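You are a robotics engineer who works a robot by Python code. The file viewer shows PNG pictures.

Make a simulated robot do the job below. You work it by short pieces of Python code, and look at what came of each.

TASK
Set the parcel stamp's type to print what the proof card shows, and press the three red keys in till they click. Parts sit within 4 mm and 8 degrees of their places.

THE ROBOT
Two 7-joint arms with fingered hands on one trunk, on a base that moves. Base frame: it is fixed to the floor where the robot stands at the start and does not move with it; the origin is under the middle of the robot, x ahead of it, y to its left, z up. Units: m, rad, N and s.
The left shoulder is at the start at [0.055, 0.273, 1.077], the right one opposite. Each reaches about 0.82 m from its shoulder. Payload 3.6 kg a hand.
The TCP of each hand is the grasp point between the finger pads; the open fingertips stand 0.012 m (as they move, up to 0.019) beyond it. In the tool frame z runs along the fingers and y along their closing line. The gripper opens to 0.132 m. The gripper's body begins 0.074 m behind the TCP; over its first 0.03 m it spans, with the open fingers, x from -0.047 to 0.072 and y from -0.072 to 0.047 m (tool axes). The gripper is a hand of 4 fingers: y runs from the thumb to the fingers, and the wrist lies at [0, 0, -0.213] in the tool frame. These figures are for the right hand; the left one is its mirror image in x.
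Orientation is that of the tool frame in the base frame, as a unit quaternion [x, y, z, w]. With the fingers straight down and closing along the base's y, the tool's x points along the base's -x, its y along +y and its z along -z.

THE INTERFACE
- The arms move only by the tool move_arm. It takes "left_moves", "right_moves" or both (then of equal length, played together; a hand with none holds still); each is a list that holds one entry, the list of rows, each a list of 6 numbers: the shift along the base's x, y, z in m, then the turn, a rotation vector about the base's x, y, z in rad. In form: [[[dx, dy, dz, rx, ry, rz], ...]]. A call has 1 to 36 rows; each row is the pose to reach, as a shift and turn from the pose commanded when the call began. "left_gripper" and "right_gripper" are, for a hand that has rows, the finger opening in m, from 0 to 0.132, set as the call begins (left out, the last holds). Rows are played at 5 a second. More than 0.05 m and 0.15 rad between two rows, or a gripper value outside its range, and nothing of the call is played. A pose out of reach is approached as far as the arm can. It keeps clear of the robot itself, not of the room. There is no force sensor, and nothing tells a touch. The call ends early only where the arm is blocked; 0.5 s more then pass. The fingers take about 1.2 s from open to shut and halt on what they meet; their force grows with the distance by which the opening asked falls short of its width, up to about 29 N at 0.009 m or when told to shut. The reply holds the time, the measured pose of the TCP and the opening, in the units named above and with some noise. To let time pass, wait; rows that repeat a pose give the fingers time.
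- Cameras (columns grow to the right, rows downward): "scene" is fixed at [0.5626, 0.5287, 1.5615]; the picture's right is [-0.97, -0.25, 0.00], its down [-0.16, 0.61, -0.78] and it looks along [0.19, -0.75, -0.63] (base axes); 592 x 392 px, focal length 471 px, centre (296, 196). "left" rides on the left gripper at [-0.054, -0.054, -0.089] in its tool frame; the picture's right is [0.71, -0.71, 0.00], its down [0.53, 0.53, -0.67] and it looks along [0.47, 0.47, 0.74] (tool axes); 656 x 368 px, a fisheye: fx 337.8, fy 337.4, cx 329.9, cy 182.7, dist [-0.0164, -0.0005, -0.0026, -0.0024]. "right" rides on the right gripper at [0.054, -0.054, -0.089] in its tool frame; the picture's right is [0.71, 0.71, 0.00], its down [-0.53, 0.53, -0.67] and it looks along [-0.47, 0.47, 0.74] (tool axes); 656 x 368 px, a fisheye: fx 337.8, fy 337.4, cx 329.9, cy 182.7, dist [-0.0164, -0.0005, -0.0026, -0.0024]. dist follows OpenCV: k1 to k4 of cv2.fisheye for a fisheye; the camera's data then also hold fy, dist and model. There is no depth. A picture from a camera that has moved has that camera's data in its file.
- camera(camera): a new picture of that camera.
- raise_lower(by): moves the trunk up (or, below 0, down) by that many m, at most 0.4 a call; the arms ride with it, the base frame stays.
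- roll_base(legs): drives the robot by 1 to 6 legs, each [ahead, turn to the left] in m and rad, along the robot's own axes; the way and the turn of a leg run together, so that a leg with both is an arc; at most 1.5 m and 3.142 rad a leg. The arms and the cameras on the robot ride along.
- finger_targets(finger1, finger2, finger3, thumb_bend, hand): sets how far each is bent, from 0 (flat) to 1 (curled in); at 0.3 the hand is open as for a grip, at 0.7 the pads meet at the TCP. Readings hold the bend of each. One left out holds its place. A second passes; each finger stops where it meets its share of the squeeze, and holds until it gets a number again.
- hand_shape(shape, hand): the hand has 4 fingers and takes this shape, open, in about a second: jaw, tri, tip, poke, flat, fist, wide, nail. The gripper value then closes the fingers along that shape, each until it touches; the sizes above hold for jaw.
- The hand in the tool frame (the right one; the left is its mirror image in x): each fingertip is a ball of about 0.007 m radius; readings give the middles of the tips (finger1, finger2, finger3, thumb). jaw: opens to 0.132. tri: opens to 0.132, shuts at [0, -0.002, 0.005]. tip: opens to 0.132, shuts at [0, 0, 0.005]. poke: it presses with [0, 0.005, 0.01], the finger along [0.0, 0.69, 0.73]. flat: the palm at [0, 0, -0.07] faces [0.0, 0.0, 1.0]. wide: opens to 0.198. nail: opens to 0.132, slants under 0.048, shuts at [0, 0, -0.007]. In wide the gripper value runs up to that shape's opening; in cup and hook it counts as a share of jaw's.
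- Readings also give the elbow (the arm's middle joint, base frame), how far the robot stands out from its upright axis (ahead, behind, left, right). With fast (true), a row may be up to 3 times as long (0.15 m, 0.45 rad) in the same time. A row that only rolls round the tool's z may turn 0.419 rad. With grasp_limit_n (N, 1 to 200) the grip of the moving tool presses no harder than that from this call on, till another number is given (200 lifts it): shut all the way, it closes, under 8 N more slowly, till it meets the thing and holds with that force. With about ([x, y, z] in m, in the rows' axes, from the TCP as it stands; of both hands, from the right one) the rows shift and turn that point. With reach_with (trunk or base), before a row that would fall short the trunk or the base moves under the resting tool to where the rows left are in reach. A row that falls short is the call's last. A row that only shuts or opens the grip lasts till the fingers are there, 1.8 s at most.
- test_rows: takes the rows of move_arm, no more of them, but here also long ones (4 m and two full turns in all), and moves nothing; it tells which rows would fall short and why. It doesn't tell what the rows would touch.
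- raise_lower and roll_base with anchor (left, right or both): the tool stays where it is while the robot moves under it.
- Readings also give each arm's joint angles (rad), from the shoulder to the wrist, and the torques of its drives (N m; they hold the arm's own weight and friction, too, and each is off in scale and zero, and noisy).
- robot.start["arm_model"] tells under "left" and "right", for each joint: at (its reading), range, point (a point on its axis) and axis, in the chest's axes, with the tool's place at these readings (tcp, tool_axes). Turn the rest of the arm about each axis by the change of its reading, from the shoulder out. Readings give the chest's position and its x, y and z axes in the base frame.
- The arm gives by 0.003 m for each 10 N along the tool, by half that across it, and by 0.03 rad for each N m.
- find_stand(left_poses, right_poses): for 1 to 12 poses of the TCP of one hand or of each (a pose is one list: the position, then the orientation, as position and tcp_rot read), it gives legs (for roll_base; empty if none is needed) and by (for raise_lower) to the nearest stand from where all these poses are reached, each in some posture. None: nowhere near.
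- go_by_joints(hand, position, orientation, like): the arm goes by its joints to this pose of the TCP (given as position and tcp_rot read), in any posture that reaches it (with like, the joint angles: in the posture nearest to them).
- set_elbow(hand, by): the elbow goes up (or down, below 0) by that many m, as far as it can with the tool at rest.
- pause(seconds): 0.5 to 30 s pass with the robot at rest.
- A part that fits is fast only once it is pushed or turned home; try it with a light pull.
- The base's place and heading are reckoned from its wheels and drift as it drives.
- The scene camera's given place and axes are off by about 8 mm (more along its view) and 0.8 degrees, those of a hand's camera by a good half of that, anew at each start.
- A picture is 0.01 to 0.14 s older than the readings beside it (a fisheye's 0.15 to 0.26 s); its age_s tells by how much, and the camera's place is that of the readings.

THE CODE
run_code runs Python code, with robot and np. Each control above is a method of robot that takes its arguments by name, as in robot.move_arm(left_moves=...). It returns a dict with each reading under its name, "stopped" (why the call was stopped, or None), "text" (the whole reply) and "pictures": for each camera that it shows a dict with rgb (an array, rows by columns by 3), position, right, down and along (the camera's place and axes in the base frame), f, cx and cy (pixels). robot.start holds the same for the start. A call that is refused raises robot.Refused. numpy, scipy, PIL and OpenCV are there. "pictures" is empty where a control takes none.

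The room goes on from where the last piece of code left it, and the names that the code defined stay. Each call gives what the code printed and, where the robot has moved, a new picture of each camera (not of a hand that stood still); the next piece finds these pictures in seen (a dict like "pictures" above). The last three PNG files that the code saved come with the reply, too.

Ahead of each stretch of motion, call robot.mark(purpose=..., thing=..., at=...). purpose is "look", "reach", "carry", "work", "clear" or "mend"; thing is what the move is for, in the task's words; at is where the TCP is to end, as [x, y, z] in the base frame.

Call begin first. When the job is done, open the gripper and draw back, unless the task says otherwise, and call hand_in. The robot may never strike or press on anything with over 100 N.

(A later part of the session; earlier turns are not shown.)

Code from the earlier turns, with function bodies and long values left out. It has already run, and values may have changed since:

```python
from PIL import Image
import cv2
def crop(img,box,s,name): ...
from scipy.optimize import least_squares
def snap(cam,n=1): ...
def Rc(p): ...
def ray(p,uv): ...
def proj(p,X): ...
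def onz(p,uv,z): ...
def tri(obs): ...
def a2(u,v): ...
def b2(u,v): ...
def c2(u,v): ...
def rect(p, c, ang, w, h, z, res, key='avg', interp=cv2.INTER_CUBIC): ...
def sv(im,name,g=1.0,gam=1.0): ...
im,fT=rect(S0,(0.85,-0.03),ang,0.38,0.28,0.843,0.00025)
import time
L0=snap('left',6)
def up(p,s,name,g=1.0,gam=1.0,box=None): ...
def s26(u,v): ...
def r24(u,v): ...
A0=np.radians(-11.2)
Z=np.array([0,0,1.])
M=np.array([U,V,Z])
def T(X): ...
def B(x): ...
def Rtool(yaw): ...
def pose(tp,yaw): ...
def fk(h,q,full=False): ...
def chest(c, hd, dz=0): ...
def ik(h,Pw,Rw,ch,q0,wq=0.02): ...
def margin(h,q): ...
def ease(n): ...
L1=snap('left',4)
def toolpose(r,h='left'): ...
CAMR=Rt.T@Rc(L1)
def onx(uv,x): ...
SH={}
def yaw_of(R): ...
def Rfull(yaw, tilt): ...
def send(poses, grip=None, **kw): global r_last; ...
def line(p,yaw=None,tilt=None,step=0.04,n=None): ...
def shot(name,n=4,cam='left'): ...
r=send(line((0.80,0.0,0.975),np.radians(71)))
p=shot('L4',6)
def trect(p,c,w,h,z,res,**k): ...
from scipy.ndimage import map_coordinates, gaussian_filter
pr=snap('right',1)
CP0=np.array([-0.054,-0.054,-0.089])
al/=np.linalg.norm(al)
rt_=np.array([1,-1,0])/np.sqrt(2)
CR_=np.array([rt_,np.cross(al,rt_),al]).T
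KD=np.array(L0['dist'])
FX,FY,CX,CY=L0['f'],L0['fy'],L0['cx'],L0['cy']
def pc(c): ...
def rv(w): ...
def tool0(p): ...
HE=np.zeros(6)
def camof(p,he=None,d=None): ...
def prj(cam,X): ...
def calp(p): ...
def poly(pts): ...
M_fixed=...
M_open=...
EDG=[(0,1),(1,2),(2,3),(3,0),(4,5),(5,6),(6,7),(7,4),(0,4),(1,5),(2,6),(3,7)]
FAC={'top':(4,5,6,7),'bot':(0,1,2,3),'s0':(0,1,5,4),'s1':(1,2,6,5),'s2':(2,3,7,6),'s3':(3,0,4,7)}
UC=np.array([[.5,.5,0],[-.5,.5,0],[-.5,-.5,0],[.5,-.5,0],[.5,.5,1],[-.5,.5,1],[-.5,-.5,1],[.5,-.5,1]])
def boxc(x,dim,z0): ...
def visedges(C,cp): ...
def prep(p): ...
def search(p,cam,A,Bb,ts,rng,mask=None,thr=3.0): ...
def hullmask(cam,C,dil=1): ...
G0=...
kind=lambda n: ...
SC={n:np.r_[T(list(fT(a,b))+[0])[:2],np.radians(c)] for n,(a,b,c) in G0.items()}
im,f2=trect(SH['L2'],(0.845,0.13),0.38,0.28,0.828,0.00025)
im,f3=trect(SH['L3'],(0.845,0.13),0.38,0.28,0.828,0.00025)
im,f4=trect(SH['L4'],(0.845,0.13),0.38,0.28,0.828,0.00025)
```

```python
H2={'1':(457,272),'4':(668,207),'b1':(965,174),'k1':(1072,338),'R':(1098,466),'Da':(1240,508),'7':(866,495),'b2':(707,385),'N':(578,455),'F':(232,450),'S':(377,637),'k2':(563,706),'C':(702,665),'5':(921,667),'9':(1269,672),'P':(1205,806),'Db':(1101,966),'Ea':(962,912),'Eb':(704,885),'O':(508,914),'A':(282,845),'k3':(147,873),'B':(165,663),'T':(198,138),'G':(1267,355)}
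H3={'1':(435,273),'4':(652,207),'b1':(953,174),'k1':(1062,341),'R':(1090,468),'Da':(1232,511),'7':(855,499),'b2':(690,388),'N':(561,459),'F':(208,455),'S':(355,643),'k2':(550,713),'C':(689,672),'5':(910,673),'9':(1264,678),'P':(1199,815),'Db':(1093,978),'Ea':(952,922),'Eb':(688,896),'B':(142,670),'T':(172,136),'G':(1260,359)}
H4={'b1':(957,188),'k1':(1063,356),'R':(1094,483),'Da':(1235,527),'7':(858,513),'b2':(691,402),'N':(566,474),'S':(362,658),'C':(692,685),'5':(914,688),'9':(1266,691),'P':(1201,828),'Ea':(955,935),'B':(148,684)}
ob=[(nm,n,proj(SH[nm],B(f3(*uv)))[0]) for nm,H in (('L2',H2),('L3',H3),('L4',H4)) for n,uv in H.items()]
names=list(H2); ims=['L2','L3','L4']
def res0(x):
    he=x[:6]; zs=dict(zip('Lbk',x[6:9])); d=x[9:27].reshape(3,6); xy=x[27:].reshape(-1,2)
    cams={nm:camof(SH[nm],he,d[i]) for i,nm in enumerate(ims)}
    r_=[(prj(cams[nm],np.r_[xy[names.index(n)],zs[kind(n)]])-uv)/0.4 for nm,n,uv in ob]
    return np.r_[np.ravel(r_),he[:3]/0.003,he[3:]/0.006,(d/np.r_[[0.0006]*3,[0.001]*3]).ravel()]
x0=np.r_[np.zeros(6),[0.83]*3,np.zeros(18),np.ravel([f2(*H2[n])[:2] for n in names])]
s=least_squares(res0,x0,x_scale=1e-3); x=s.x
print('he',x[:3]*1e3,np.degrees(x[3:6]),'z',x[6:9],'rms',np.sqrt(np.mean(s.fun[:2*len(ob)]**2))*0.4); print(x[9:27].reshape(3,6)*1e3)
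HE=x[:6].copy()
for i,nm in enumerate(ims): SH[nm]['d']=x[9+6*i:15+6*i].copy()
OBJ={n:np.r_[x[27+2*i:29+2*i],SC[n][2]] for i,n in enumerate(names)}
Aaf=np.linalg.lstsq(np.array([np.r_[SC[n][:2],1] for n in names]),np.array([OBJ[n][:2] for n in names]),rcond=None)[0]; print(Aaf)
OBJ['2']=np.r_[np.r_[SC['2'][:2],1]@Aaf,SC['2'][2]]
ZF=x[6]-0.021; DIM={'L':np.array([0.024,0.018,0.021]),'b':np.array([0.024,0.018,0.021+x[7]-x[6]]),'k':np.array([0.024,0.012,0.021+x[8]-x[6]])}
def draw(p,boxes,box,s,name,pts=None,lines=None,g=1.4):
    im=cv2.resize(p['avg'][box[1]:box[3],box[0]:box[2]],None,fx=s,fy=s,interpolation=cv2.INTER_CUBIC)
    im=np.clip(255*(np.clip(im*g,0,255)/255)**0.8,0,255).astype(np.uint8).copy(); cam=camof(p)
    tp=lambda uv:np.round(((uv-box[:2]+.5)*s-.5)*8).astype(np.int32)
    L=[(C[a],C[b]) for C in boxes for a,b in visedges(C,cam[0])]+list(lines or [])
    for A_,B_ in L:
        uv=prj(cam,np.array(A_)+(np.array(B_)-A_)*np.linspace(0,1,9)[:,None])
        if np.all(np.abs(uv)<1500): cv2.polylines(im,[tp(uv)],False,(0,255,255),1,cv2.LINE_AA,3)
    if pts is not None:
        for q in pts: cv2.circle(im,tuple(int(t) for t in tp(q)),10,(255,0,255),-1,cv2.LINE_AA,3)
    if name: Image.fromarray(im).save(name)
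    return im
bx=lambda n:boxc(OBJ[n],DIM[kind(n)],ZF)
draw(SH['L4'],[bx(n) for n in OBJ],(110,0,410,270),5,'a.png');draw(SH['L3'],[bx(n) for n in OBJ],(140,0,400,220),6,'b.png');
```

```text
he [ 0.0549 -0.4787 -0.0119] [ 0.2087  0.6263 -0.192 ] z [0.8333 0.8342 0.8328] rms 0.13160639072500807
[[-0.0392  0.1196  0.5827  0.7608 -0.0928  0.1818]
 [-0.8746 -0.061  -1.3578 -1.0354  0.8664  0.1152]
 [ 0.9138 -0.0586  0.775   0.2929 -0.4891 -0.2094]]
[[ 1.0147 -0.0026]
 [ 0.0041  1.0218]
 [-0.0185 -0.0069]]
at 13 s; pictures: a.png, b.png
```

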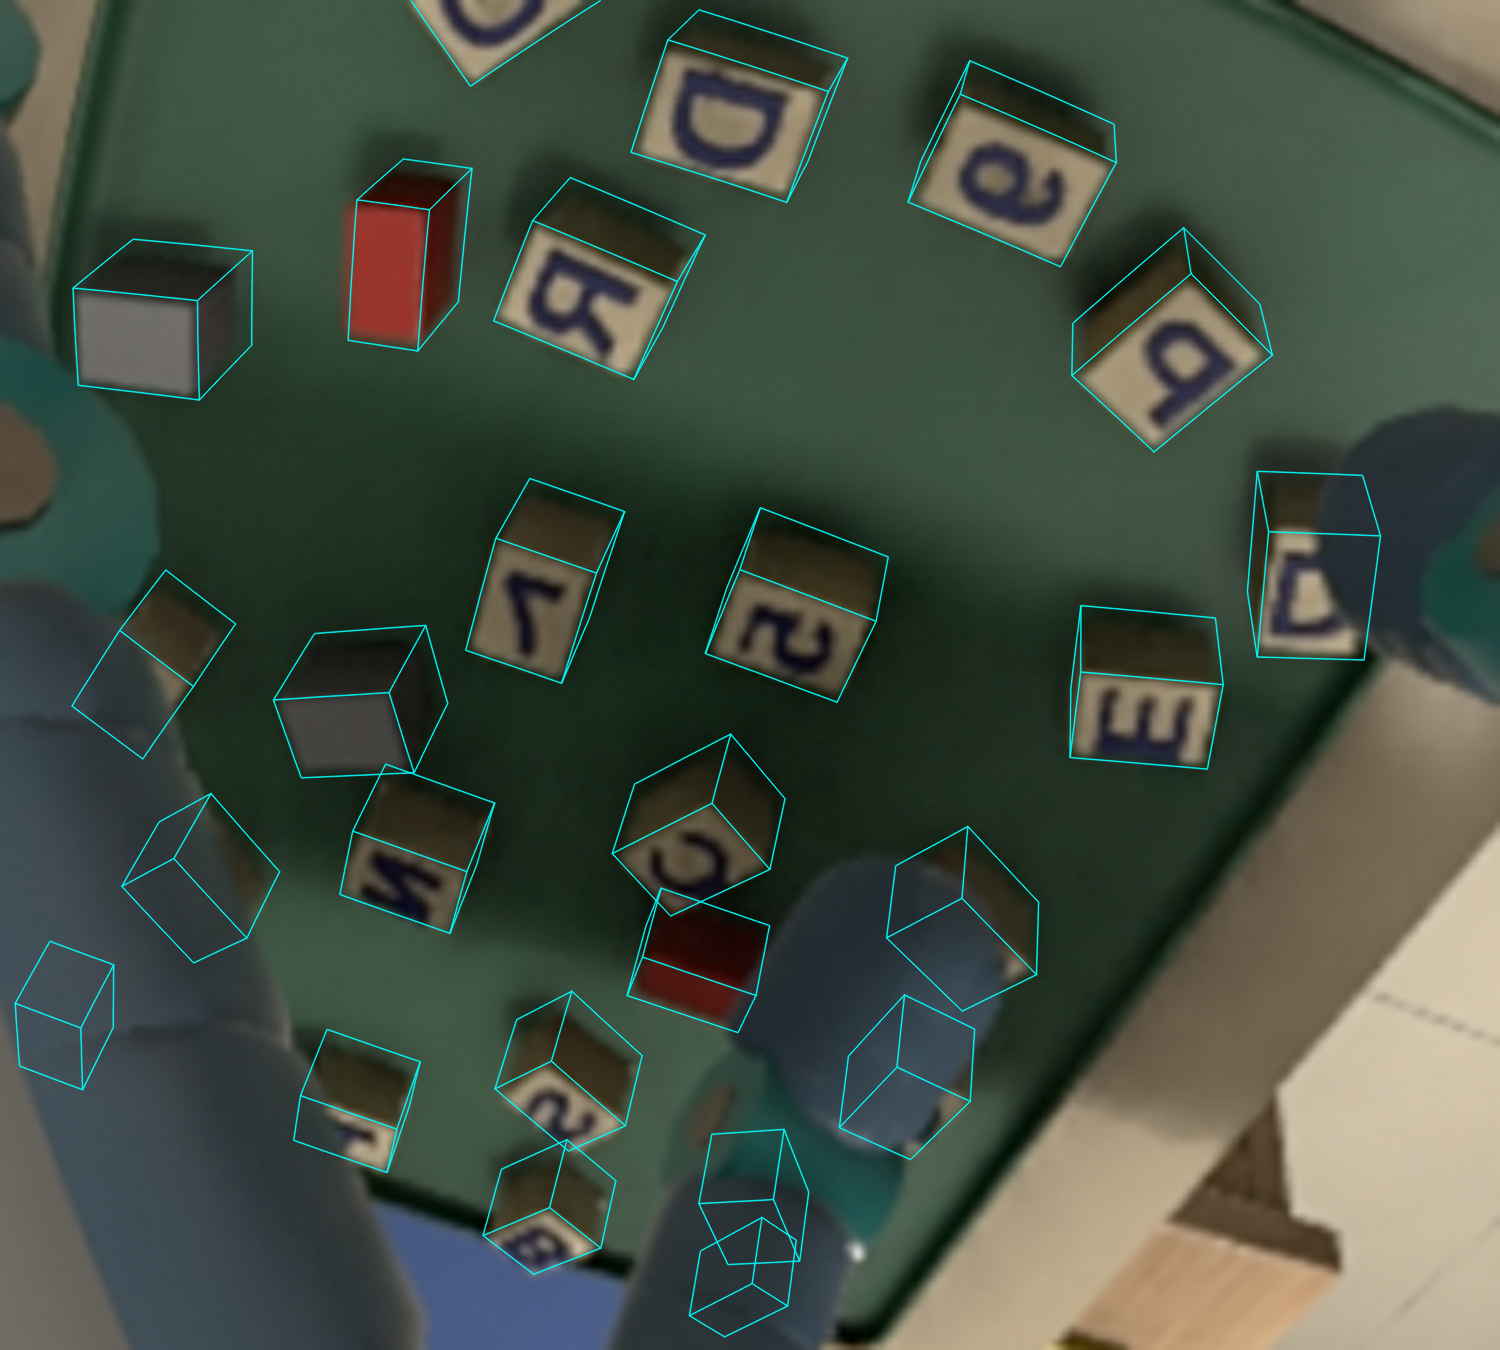

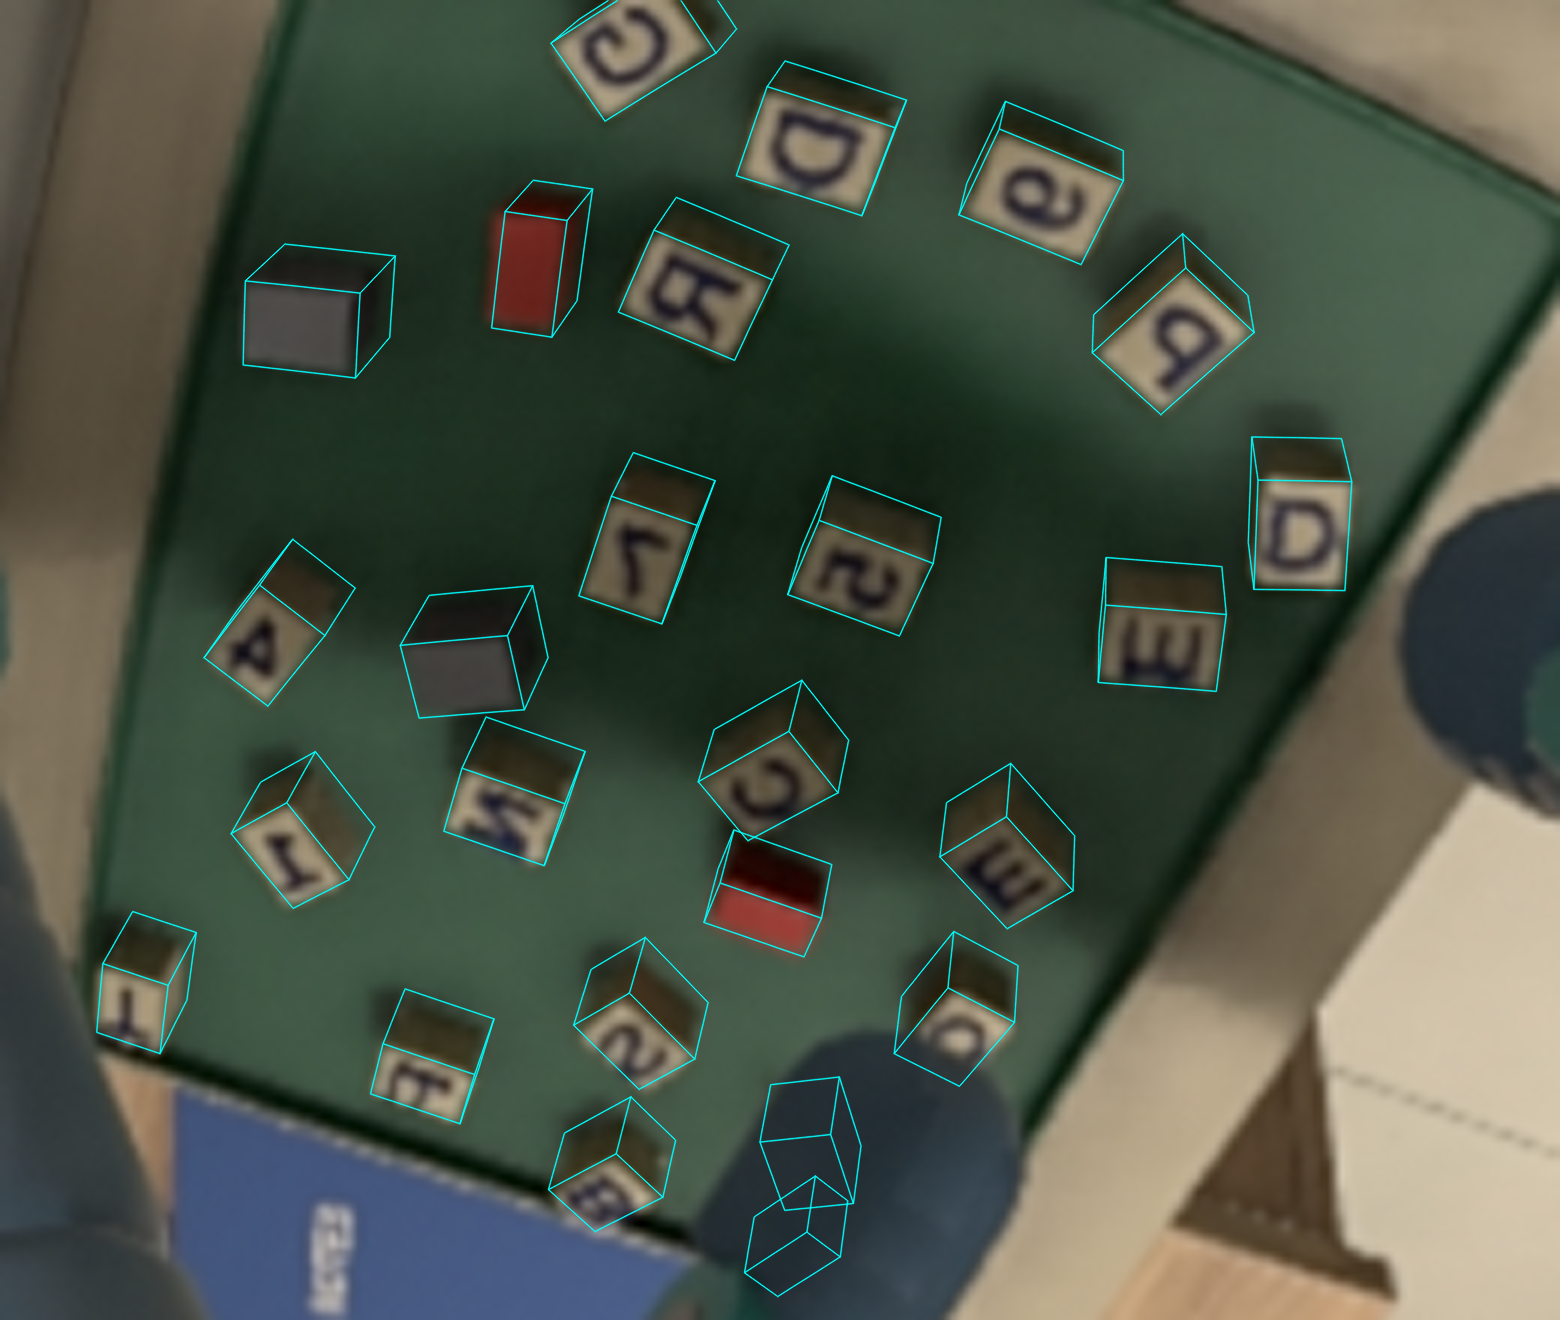

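```python
def outline(p,c,a0,a1,r0,r1):
    g=prep(p); c=np.array(r24(*c)); out=[]
    for a in np.radians(np.arange(a0,a1+1,4.)):
        d=np.array([np.cos(a),np.sin(a)]); s=np.arange(r0/2.4,r1/2.4,0.25); Q=c+s[:,None]*d
        pr=np.stack([map_coordinates(g[...,k],[Q[:,1],Q[:,0]],order=1,mode='nearest') for k in range(3)],-1)
        sg=(pr[4:,0]-pr[:-4,0]); j=np.argmax(sg); w=np.maximum(sg-0.6*sg[j],0)*(np.abs(np.arange(len(sg))-j)<=5)
        if sg[j]>5:
            q=c+d*(w@s[2:-2])/w.sum()
            if q[1]>2: out.append(q)
    return np.array(out)
CAPS=[(L0,1,(0,0.0732,0.0049),outline(L0,(535,600),-200,20,25,65)),
      (L0,2,(0.0725,0,0.0048),outline(L0,(1073,600),-200,-10,25,65)),
      (L0,0,(-0.073,0,0.0048),np.r_[outline(L0,(372,50),140,230,50,110),outline(L0,(372,50),-50,10,50,110)]),
      (L0,3,(0,-0.073,0.0052),np.r_[outline(L0,(1260,60),160,240,50,110),outline(L0,(1260,60),-70,10,50,110)]),
      (L1,1,(0,0.0215,0.0045),outline(L1,(725,455),-185,70,35,95)),
      (L1,3,(0,-0.0227,0.0049),outline(L1,(945,285),90,290,35,95))]
ims_=[]
for p,box in ((L0,(110,0,330,290)),(L0,(400,0,620,290)),(L1,(230,40,450,330))):
    pts=np.concatenate([c[3] for c in CAPS if c[0] is p]); ims_.append(draw(p,[],box,5,None,pts))
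for im,n in zip(ims_,'abc'): Image.fromarray(im).save(n+'.png')
```

```text
at 13 s; pictures: a.png, b.png, c.png
```

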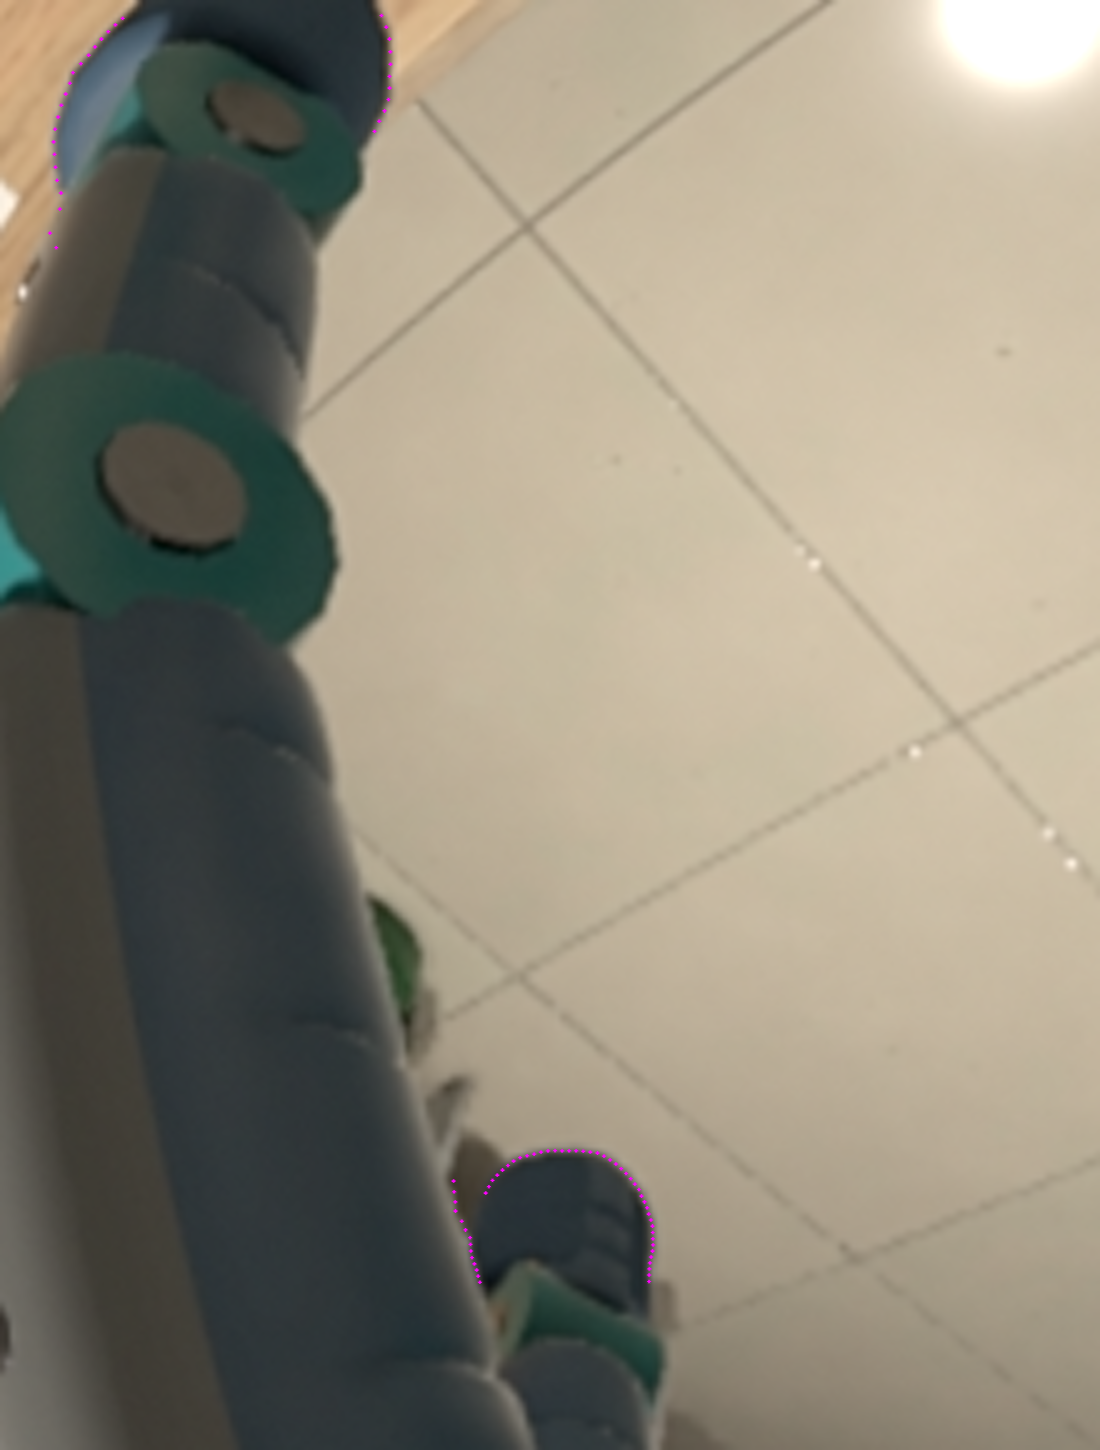

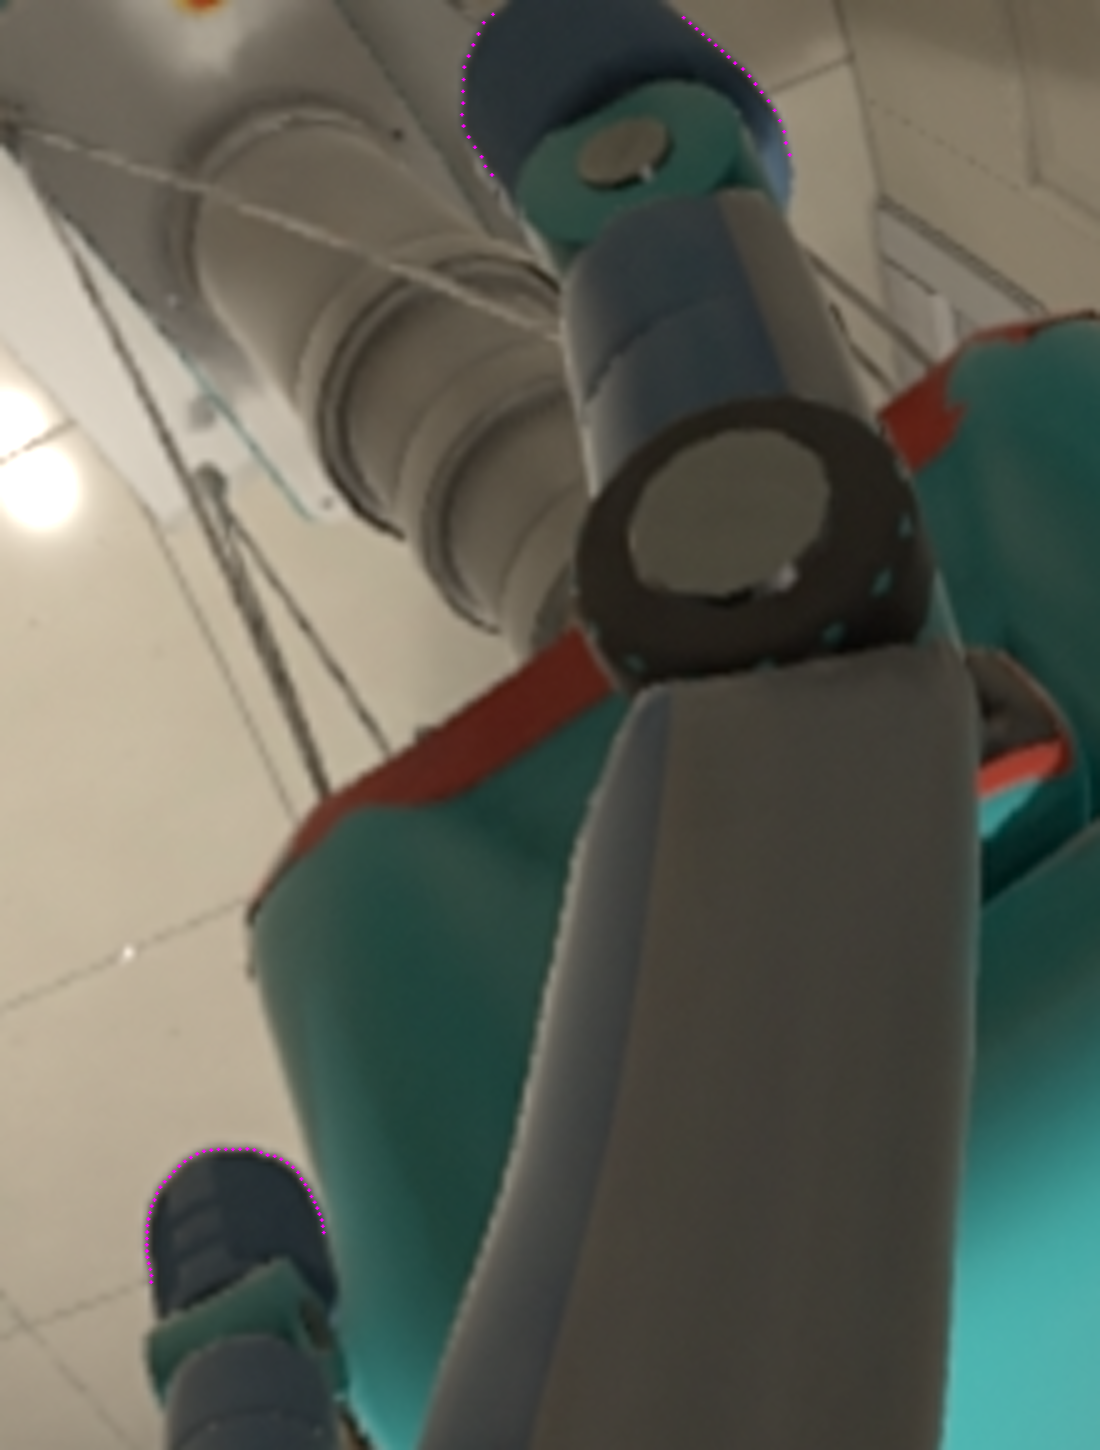

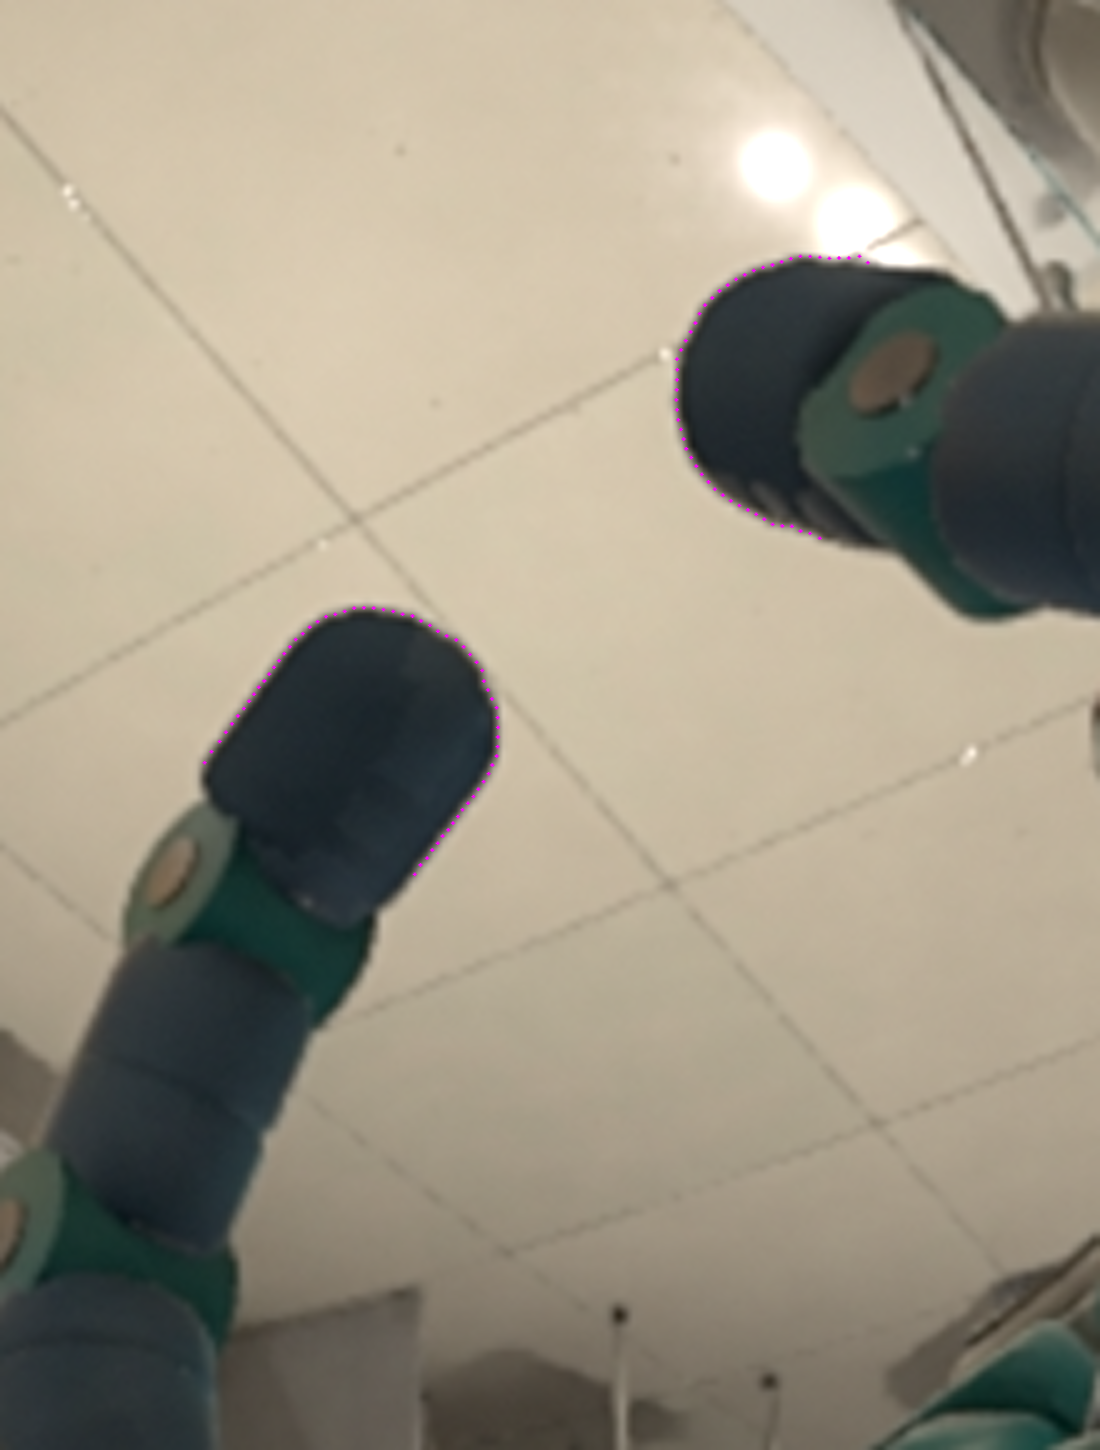

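```python
def unpc(uv):
    x=(uv[:,0]-CX)/FX; y=(uv[:,1]-CY)/FY; td=np.hypot(x,y); th=td.copy()
    for i in range(12):
        t2=th*th; th=td/(1+t2*(KD[0]+t2*(KD[1]+t2*(KD[2]+t2*KD[3]))))
    s=np.sin(th)/np.maximum(td,1e-9); return np.stack([x*s,y*s,np.cos(th)],1)
OUTD=np.array([[-1,0,0],[0,1,0],[1,0,0],[0,-1,0.]])
def capres(cp,cR,f,tip,al_,pts,Rr,s1,s0,rho,off=0):
    ax=np.cos(al_)*Z+np.sin(al_)*OUTD[f]; nn=np.cos(al_)*OUTD[f]-np.sin(al_)*Z; c=np.array(tip)+off*nn
    d=unpc(pts)@cR.T; t0=(c-cp)@d.T; t=t0[:,None]+np.linspace(-0.016,0.012,57)[None]
    X=cp+d[:,None]*t[...,None]-c; a=X@ax; rr=np.sqrt(np.maximum((X*X).sum(-1)-a*a,0))
    q=np.stack([rr-(Rr-rho),a-(s1-rho)],-1); sd=np.linalg.norm(np.maximum(q,0),axis=-1)+np.minimum(q.max(-1),0)-rho
    sd=np.maximum(sd,-a-s0)
    return sd.min(1)
CAPS[0]=(L0,1,CAPS[0][2],CAPS[0][3][11:]); CAPS[2]=(L0,0,CAPS[2][2],CAPS[2][3][4:])
def resc(x,fixoff):
    cp=CP0+x[:3]; cR=rv(x[3:6])@CR_; Rr,s1,s0,rho,off=x[6:11]; al_=x[11:15]; dt=x[15:].reshape(-1,2); out=[]
    for i,(p,f,tip,pts) in enumerate(CAPS):
        a=al_[(2 if p is L1 else 0)+(f==3)]
        out.append(capres(cp,cR,f,np.array(tip)+dt[i,0]*OUTD[f]+dt[i,1]*Z,a,pts,Rr,s1,s0,rho,off)/0.0003)
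    return np.r_[np.concatenate(out),(x[3:6]-HE[3:])/0.003,dt.ravel()/0.0004,off/fixoff,(s0-0.01)/0.003]
for fo in (1e-5,0.002):
    x0=np.r_[0,0,0,HE[3:],0.0085,0.007,0.01,0.004,0,0.2,0.2,-0.7,-0.7,np.zeros(12)]
    s=least_squares(resc,x0,args=(fo,),x_scale=np.r_[[1e-3]*11,[0.1]*4,[1e-3]*12],loss='soft_l1'); x=s.x
    sd=np.sqrt(np.diag(np.linalg.inv(s.jac.T@s.jac)))
    print('he',x[:3]*1e3,'+-',sd[:3]*1e3,np.degrees(x[3:6]),'cap',x[6:11]*1e3,'al',np.degrees(x[11:15]),'dt',np.round(x[15:]*1e3,1),'rms',np.sqrt(np.mean(s.fun**2))*0.3)
HEF=x[:6].copy(); CAPM=x[6:11].copy()
```

```text
he [1.515  8.2043 6.0072] +- [0.3535 0.3454 0.4661] [ 0.21    0.5595 -0.652 ] cap [8.4087 9.6455 8.6086 7.6147 0.    ] al [ 11.4263  10.6837 -58.1634 -34.6237] dt [-0.1  0.   0.1 -0.3 -0.2  0.   0.1  0.1 -3.5  0.2  0.7 -0.2] rms 0.32407507039389294
he [1.5416 8.3014 5.9245] +- [0.4777 0.4349 0.6201] [ 0.2288  0.5569 -0.6667] cap [ 8.4018  9.5066  8.8763  7.6051 -0.0339] al [ 11.8629  10.672  -58.1383 -34.6298] dt [-0.1  0.   0.1 -0.3 -0.2  0.   0.1  0.2 -3.5  0.2  0.6 -0.2] rms 0.3252410374360155
at 13 s; pictures: none, as the robot has not moved
```

```python
def outline2(p,c,a0,a1,r0,r1):
    g=prep(p); c=np.array(r24(*c)); out=[]
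    for a in np.radians(np.arange(a0,a1+1,4.)):
        d=np.array([np.cos(a),np.sin(a)]); s=np.arange(r0/2.4,r1/2.4,0.25); Q=c+s[:,None]*d
        pr=np.stack([map_coordinates(g[...,k],[Q[:,1],Q[:,0]],order=1,mode='nearest') for k in range(3)],-1)
        sg=np.linalg.norm(pr[4:]-pr[:-4],axis=1); j=np.argmax(sg); w=np.maximum(sg-0.6*sg[j],0)*(np.abs(np.arange(len(sg))-j)<=5)
        if sg[j]>5: out.append(c+d*(w@s[2:-2])/w.sum())
    return np.array(out)
L2=SH['L2']
CAPS[4]=(L2,1,(0,0.0242,0.0049),outline2(SH['L3'],(682,475),-185,60,42,72))
CAPS[5]=(L2,3,(0,-0.0241,0.0051),outline(L2,(960,262),95,290,40,90))
def resc(x,fixoff):
    cp=CP0+x[:3]; cR=rv(x[3:6])@CR_; Rr,s1,s0,rho,off=x[6:11]; al_=x[11:15]; dt=x[15:].reshape(-1,2); out=[]
    for i,(p,f,tip,pts) in enumerate(CAPS):
        a=al_[(2 if p is L2 else 0)+(f==3)]
        out.append(capres(cp,cR,f,np.array(tip)+dt[i,0]*OUTD[f]+dt[i,1]*Z,a,pts,Rr,s1,s0,rho,off)/0.0003)
    return np.r_[np.concatenate(out),(x[3:6]-HE[3:])/0.003,dt.ravel()/0.0004,off/fixoff,(s0-0.01)/0.003]
for fo in (0.002,1e-5):
    x0=np.r_[0,0.005,0.005,HE[3:],0.0085,0.007,0.01,0.004,0,0.2,0.2,-0.7,-0.7,np.zeros(12)]
    s=least_squares(resc,x0,args=(fo,),x_scale=np.r_[[1e-3]*11,[0.1]*4,[1e-3]*12],loss='soft_l1'); x=s.x
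    sd=np.sqrt(np.diag(np.linalg.inv(s.jac.T@s.jac)))
    print('he',x[:3]*1e3,'+-',sd[:3]*1e3,np.degrees(x[3:6]),'cap',x[6:11]*1e3,'al',np.degrees(x[11:15]),'dt',np.round(x[15:]*1e3,1),'rms',np.sqrt(np.mean(s.fun**2))*0.3)
HEF=x[:6].copy(); CAPM=x[6:11].copy()
cp=CP0+x[:3]; cR=rv(x[3:6])@CR_
def onplane(uv,ax,val):
    d=(unpc(np.array([uv]))@cR.T)[0]; return cp+d*(val-cp[ax])/d[ax]
for w in (0.007,0.0085):
    print(w,'open f1',onplane(r24(347,233),1,-w),onplane(r24(386,57),1,-w),'th',onplane(r24(1308,250),0,-w),onplane(r24(1260,73),0,-w))
    print(w,'pinch f2',onplane(r24(535,705),0,-w),onplane(r24(603,540),0,-w),'th',onplane(r24(1193,281),0,-w),onplane(r24(991,257),0,-w))
draw(SH['L3'],[],(230,40,450,330),5,'a.png',np.r_[CAPS[4][3],CAPS[5][3],pc((np.array([CAPS[4][2],CAPS[5][2]])-cp)@cR)]);
```

```text
he [0.4944 7.0933 1.4165] +- [0.5821 0.4978 0.7769] [ 0.1876  0.5871 -0.6078] cap [ 8.5489  6.8285 10.7752  7.1481  2.0787] al [ 10.0475  10.0685 -48.0156 -26.9033] dt [-0.3  0.1  0.1 -0.1 -0.4  0.1  0.  -0.   0.4 -0.1  0.5  0.1] rms 0.30295015823042265
he [2.1988 8.4092 3.1706] +- [0.366  0.3731 0.5698] [ 0.1714  0.5758 -0.5771] cap [ 8.2889  5.6565 11.5744  7.1092  0.0004] al [  9.6987  10.3347 -49.4595 -27.574 ] dt [-0.3 -0.2  0.2 -0.4 -0.5  0.   0.  -0.3  0.1  0.8  1.2  0.8] rms 0.3013719957508122
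0.007 open f1 [-0.0575 -0.007  -0.0382] [-0.0672 -0.007  -0.0132] th [-0.007  -0.0572 -0.0385] [-0.007  -0.0677 -0.0138]
0.007 pinch f2 [-0.007   0.0476 -0.0333] [-0.007   0.0365 -0.0092] th [-0.007  -0.048  -0.0336] [-0.007  -0.0322 -0.0116]
0.0085 open f1 [-0.0573 -0.0085 -0.0401] [-0.0666 -0.0085 -0.016 ] th [-0.0085 -0.0568 -0.0401] [-0.0085 -0.067  -0.0163]
0.0085 pinch f2 [-0.0085  0.0445 -0.0351] [-0.0085  0.0337 -0.0118] th [-0.0085 -0.0479 -0.0353] [-0.0085 -0.0327 -0.0141]
at 13 s; pictures: a.png
```

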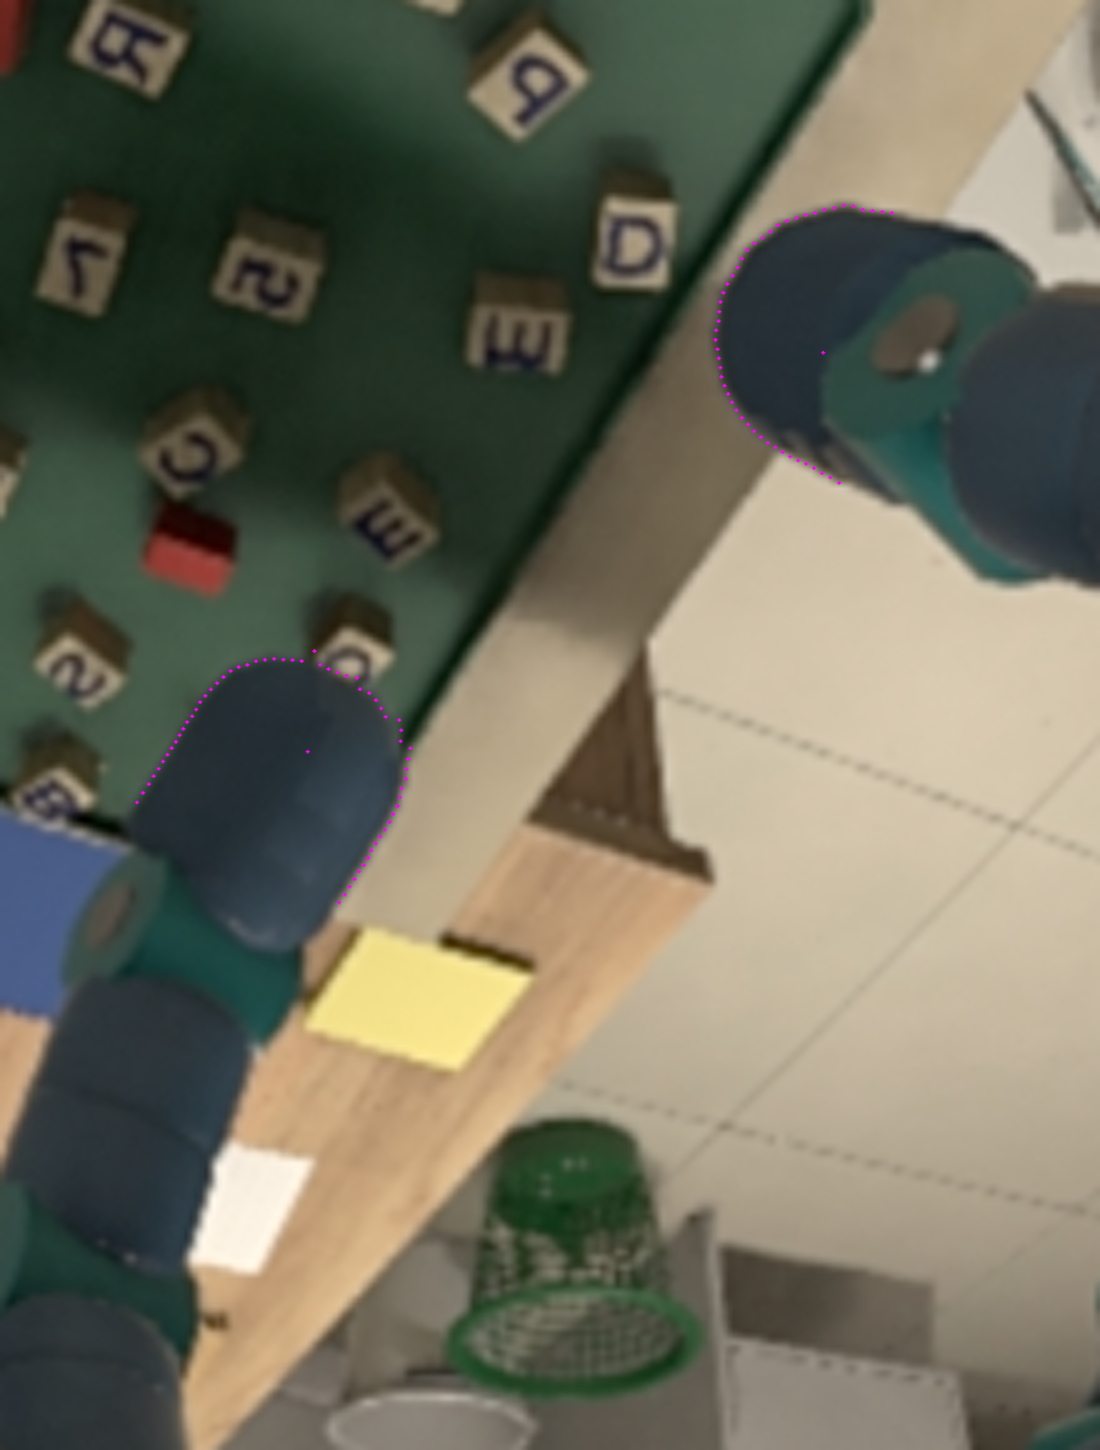

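```python
from scipy.sparse import lil_matrix
HEP=np.r_[0.0008,0.0073,0.0018,np.radians([0.19,0.58,-0.55])]; HES=np.r_[[0.0008]*3,[0.004]*3]
HE=HEP.copy()
for n in OBJ:
    OBJ[n][:2]+=(Rtool(np.radians(70))@HEP[:3]@M.T)[:2]
ZF-=0.0018; DIM['b'][2]=0.0185; DIM['k'][2]=0.017
BIAS=np.zeros(1)
def search2(p,cam,A,Bb,ts,rng,mask):
    ok,q,n,b=search(p,cam,A,Bb,ts,rng,mask); g=prep(p).sum(-1)
    v1=map_coordinates(g,[(q+1.2*n)[:,1],(q+1.2*n)[:,0]],order=1,mode='nearest'); v0=map_coordinates(g,[(q-1.2*n)[:,1],(q-1.2*n)[:,0]],order=1,mode='nearest')
    return ok,q,n,b,(v1-v0)/(v1+v0+1e-6)
def measure_box(p,cam,C,rng,mask,glyph=False):
    out=[]; ve=visedges(C,cam[0]); mids={e:prj(cam,(C[e[0]]+C[e[1]])/2) for e in ve}; uvC=prj(cam,C)
    if not np.all(np.isfinite(uvC)) or np.abs(uvC-[328,184]).max()>500: return out
    mk=mask
    if glyph:
        G=np.array([C[4:].mean(0)+(C[4]-C[5])*a*0.32+(C[4]-C[7])*b*0.40+(C[4]-C[0])/np.linalg.norm(C[4]-C[0])*h for a in(-1,1) for b in(-1,1) for h in(0,0.002)])
        mk=mask|hullmask(cam,G,0)
    for e in ve:
        a,b=e; ln=np.linalg.norm(uvC[a]-uvC[b])
        if ln<4: continue
        t=(uvC[b]-uvC[a])/ln; nn=np.array([-t[1],t[0]])
        near=[abs((mids[f]-mids[e])@nn) for f in ve if f!=e and abs(((C[f[0]]-C[f[1]])@(C[a]-C[b])))>0.5*np.linalg.norm(C[a]-C[b])*np.linalg.norm(C[f[0]]-C[f[1]])]
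        if near and min(near)<2.5 and not (a>=4 and b>=4 and min(near)<0.0): continue
        k=int(np.clip(ln/2.5,2,12)); m_=min(0.3,2.0/ln); ts=np.linspace(m_,1-m_,k)
        ok,q,n,s,sg=search2(p,cam,C[a],C[b],ts,rng,mk)
        for i in np.where(ok)[0]: out.append(np.r_[UC[a]+(UC[b]-UC[a])*ts[i],q[i],n[i],min(1,s[i]/15),sg[i]])
    return out
def measure_tray(p,rng):
    cam=camof(p); ns=[n for n in OBJ if n in p.get('objs',OBJ)]; Cs={n:boxc(OBJ[n],DIM[kind(n)],ZF) for n in ns}
    ns.sort(key=lambda n:np.linalg.norm(Cs[n].mean(0)-cam[0])); mask=p['mask'].copy(); ob={}
    for n in ns:
        c=(Cs[n].mean(0)-cam[0])@cam[1]
        if c[2]<0.02: continue
        o=measure_box(p,cam,Cs[n],rng,mask,kind(n)=='L')
        if len(o)>=6: ob[n]=np.array(o)
        mask|=hullmask(cam,Cs[n],1)
    p['ob']=ob; return ob
def boxpts(L,x,dim,z0):
    c,s=np.cos(x[2]),np.sin(x[2]); return (L*dim)@np.array([[c,s,0],[-s,c,0],[0,0,1]])+[x[0],x[1],z0]
def edge_res(cam,X,o,bias): return (((prj(cam,X)-o[:,3:5])*o[:,5:7]).sum(1)-bias*o[:,8])*o[:,7]/0.4
def gn(params,terms,iters=4):
    # params: dict name->array ; terms: list of (keys, fn(*arrays), robust)
    idx={};n=0
    for k,v in params.items(): idx[k]=n; n+=len(v)
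    for it in range(iters):
        H=np.zeros((n,n)); g=np.zeros(n); ss=0;cnt=0
        for keys,fn,rob in terms:
            a=[params[k] for k in keys]; r0=fn(*a); cols=[];J=[]
            for j,k in enumerate(keys):
                if k in FIX: continue
                for i in range(len(a[j])):
                    b=list(a); b[j]=a[j].copy(); b[j][i]+=1e-6; J.append((fn(*b)-r0)/1e-6); cols.append(idx[k]+i)
            if rob: ss+=np.sum(np.minimum(r0**2,9));cnt+=len(r0)
            if not J: continue
            J=np.array(J).T; w=1/(1+(r0/1.2)**2) if rob else np.ones(len(r0))
            H[np.ix_(cols,cols)]+=J.T@(J*w[:,None]); g[cols]+=J.T@(w*r0)
        H+=np.eye(n)*1.0; dx=-np.linalg.solve(H,g)
        for k in params: params[k]=params[k]+dx[idx[k]:idx[k]+len(params[k])]
    sd=np.sqrt(np.diag(np.linalg.inv(H)))
    return {k:sd[idx[k]:idx[k]+len(params[k])] for k in params},np.sqrt(ss/max(cnt,1))*0.4,cnt
FIX=set(); DS=np.r_[[0.0007]*3,[0.0012]*3]
def ba(ims,rngs=(2,1.2,1.0),fix=()):
    global HE,ZF,BIAS,FIX
    FIX=set(fix)
    for rng in rngs:
        P_={'he':HE.copy(),'zf':np.array([ZF]),'bias':BIAS.copy()}; terms=[(('he',),lambda h:(h-HEP)/HES,False),(('bias',),lambda b:b/0.5,False)]
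        for k in DIM: P_['D'+k+'_']=DIM[k].copy(); terms.append((('D'+k+'_',),lambda d,d0=DIM[k].copy():(d-d0)/0.003,False))
        for n in OBJ: P_[n]=OBJ[n].copy(); terms.append(((n,),lambda x,x0=OBJ[n].copy():(x-x0)/[0.003,0.003,0.1],False))
        for nm in ims:
            p=SH[nm]; P_['i'+nm]=p.get('d',np.zeros(6)).copy(); terms.append((('i'+nm,),lambda d:d/DS,False))
            for n,o in measure_tray(p,rng).items():
                terms.append((('he','i'+nm,n,'D'+kind(n)+'_','zf','bias'),lambda he,d,x,dim,zf,b,p=p,o=o:edge_res(camof(p,he,d),boxpts(o[:,:3],x,dim,zf[0]),o,b[0]),True))
        sd,rms,cnt=gn(P_,terms,3)
        HE=P_['he'];ZF=P_['zf'][0];BIAS=P_['bias']
        for k in DIM: DIM[k]=P_['D'+k+'_']
        for n in OBJ: OBJ[n]=P_[n]
        for nm in ims: SH[nm]['d']=P_['i'+nm]
    print('rms',round(rms,3),cnt,'he',HE[:3]*1e3,np.degrees(HE[3:]),'zf',round(ZF,4),sd['zf'],'bias',BIAS,{k:np.round(v*1e3,2) for k,v in DIM.items()})
    for nm in ims[-6:]: print(' ',nm,np.round(SH[nm]['d']*1e3,2))
    return sd
t0=time.time(); sd=ba(['L2','L3','L4']); print(time.time()-t0)
for n in OBJ: print(n,np.round(OBJ[n][:2],4),round(np.degrees(OBJ[n][2]),1),np.round(sd[n]*[1e3,1e3,57],2))
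draw(SH['L4'],[bx(n) for n in OBJ],(110,0,410,200),5,'a.png',np.concatenate([o[:,3:5] for o in SH['L4']['ob'].values()]));
```

```text
rms 0.238 1582 he [0.5845 7.5096 1.7987] [ 0.3057  0.6502 -0.4512] zf 0.8135 [0.0015] bias [0.6453] {'L': array([21.91, 16.  , 17.94]), 'b': array([21.61, 15.5 , 18.47]), 'k': array([21.8 , 12.5 , 17.41])}
  L2 [ 0.03  0.13  1.03  0.96 -0.03 -0.2 ]
  L3 [-0.69  0.5  -2.23 -1.16  1.02  0.43]
  L4 [ 0.89 -0.53  1.2   0.05 -0.82 -0.34]
18.271126747131348
1 [0.9089 0.2112] -45.8 [0.68 0.71 1.46]
4 [0.926  0.1586] -108.8 [0.63 0.67 1.26]
b1 [0.9347 0.0846] 11.1 [0.63 0.63 0.65]
k1 [0.8946 0.0586] 103.3 [0.58 0.57 0.54]
R [0.8629 0.0515] -4.9 [0.56 0.53 0.59]
Da [0.8524 0.0166] 5.5 [0.58 0.54 0.51]
7 [0.8549 0.1088] -88.0 [0.54 0.53 0.73]
b2 [0.882  0.1485] 25.2 [0.58 0.62 0.87]
N [0.8638 0.1798] -3.2 [0.6  0.61 1.12]
F [0.8647 0.2655] -1.1 [0.77 0.75 1.88]
S [0.8179 0.2317] -25.3 [0.67 0.68 1.07]
k2 [0.8012 0.1835] -1.7 [0.63 0.64 1.32]
C [0.8122 0.1493] 59.2 [0.56 0.57 0.8 ]
5 [0.8122 0.0949] 3.9 [0.55 0.53 0.75]
9 [0.8115 0.0089] 1.4 [0.6  0.55 0.51]
P [0.7778 0.0249] -108.8 [0.61 0.56 0.49]
Db [0.7382 0.0498] 110.6 [0.65 0.61 0.67]
Ea [0.7516 0.0849] 19.3 [0.61 0.59 0.79]
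Eb [0.758  0.1489] -26.5 [0.62 0.63 1.35]
O [0.7492 0.1975] -100.8 [0.69 0.71 1.89]
A [0.7677 0.2541] -66.0 [0.79 0.83 2.3 ]
k3 [0.7584 0.2894] 67.7 [0.84 0.91 2.79]
B [0.812  0.2839] 59.2 [0.76 0.79 1.3 ]
T [0.9421 0.2749] 94.3 [0.8  0.88 1.22]
G [0.8906 0.0103] 56.4 [0.62 0.58 0.79]
2 [0.9435 0.0014] -5.0 [3.   3.   5.67]
at 13 s; pictures: a.png
```

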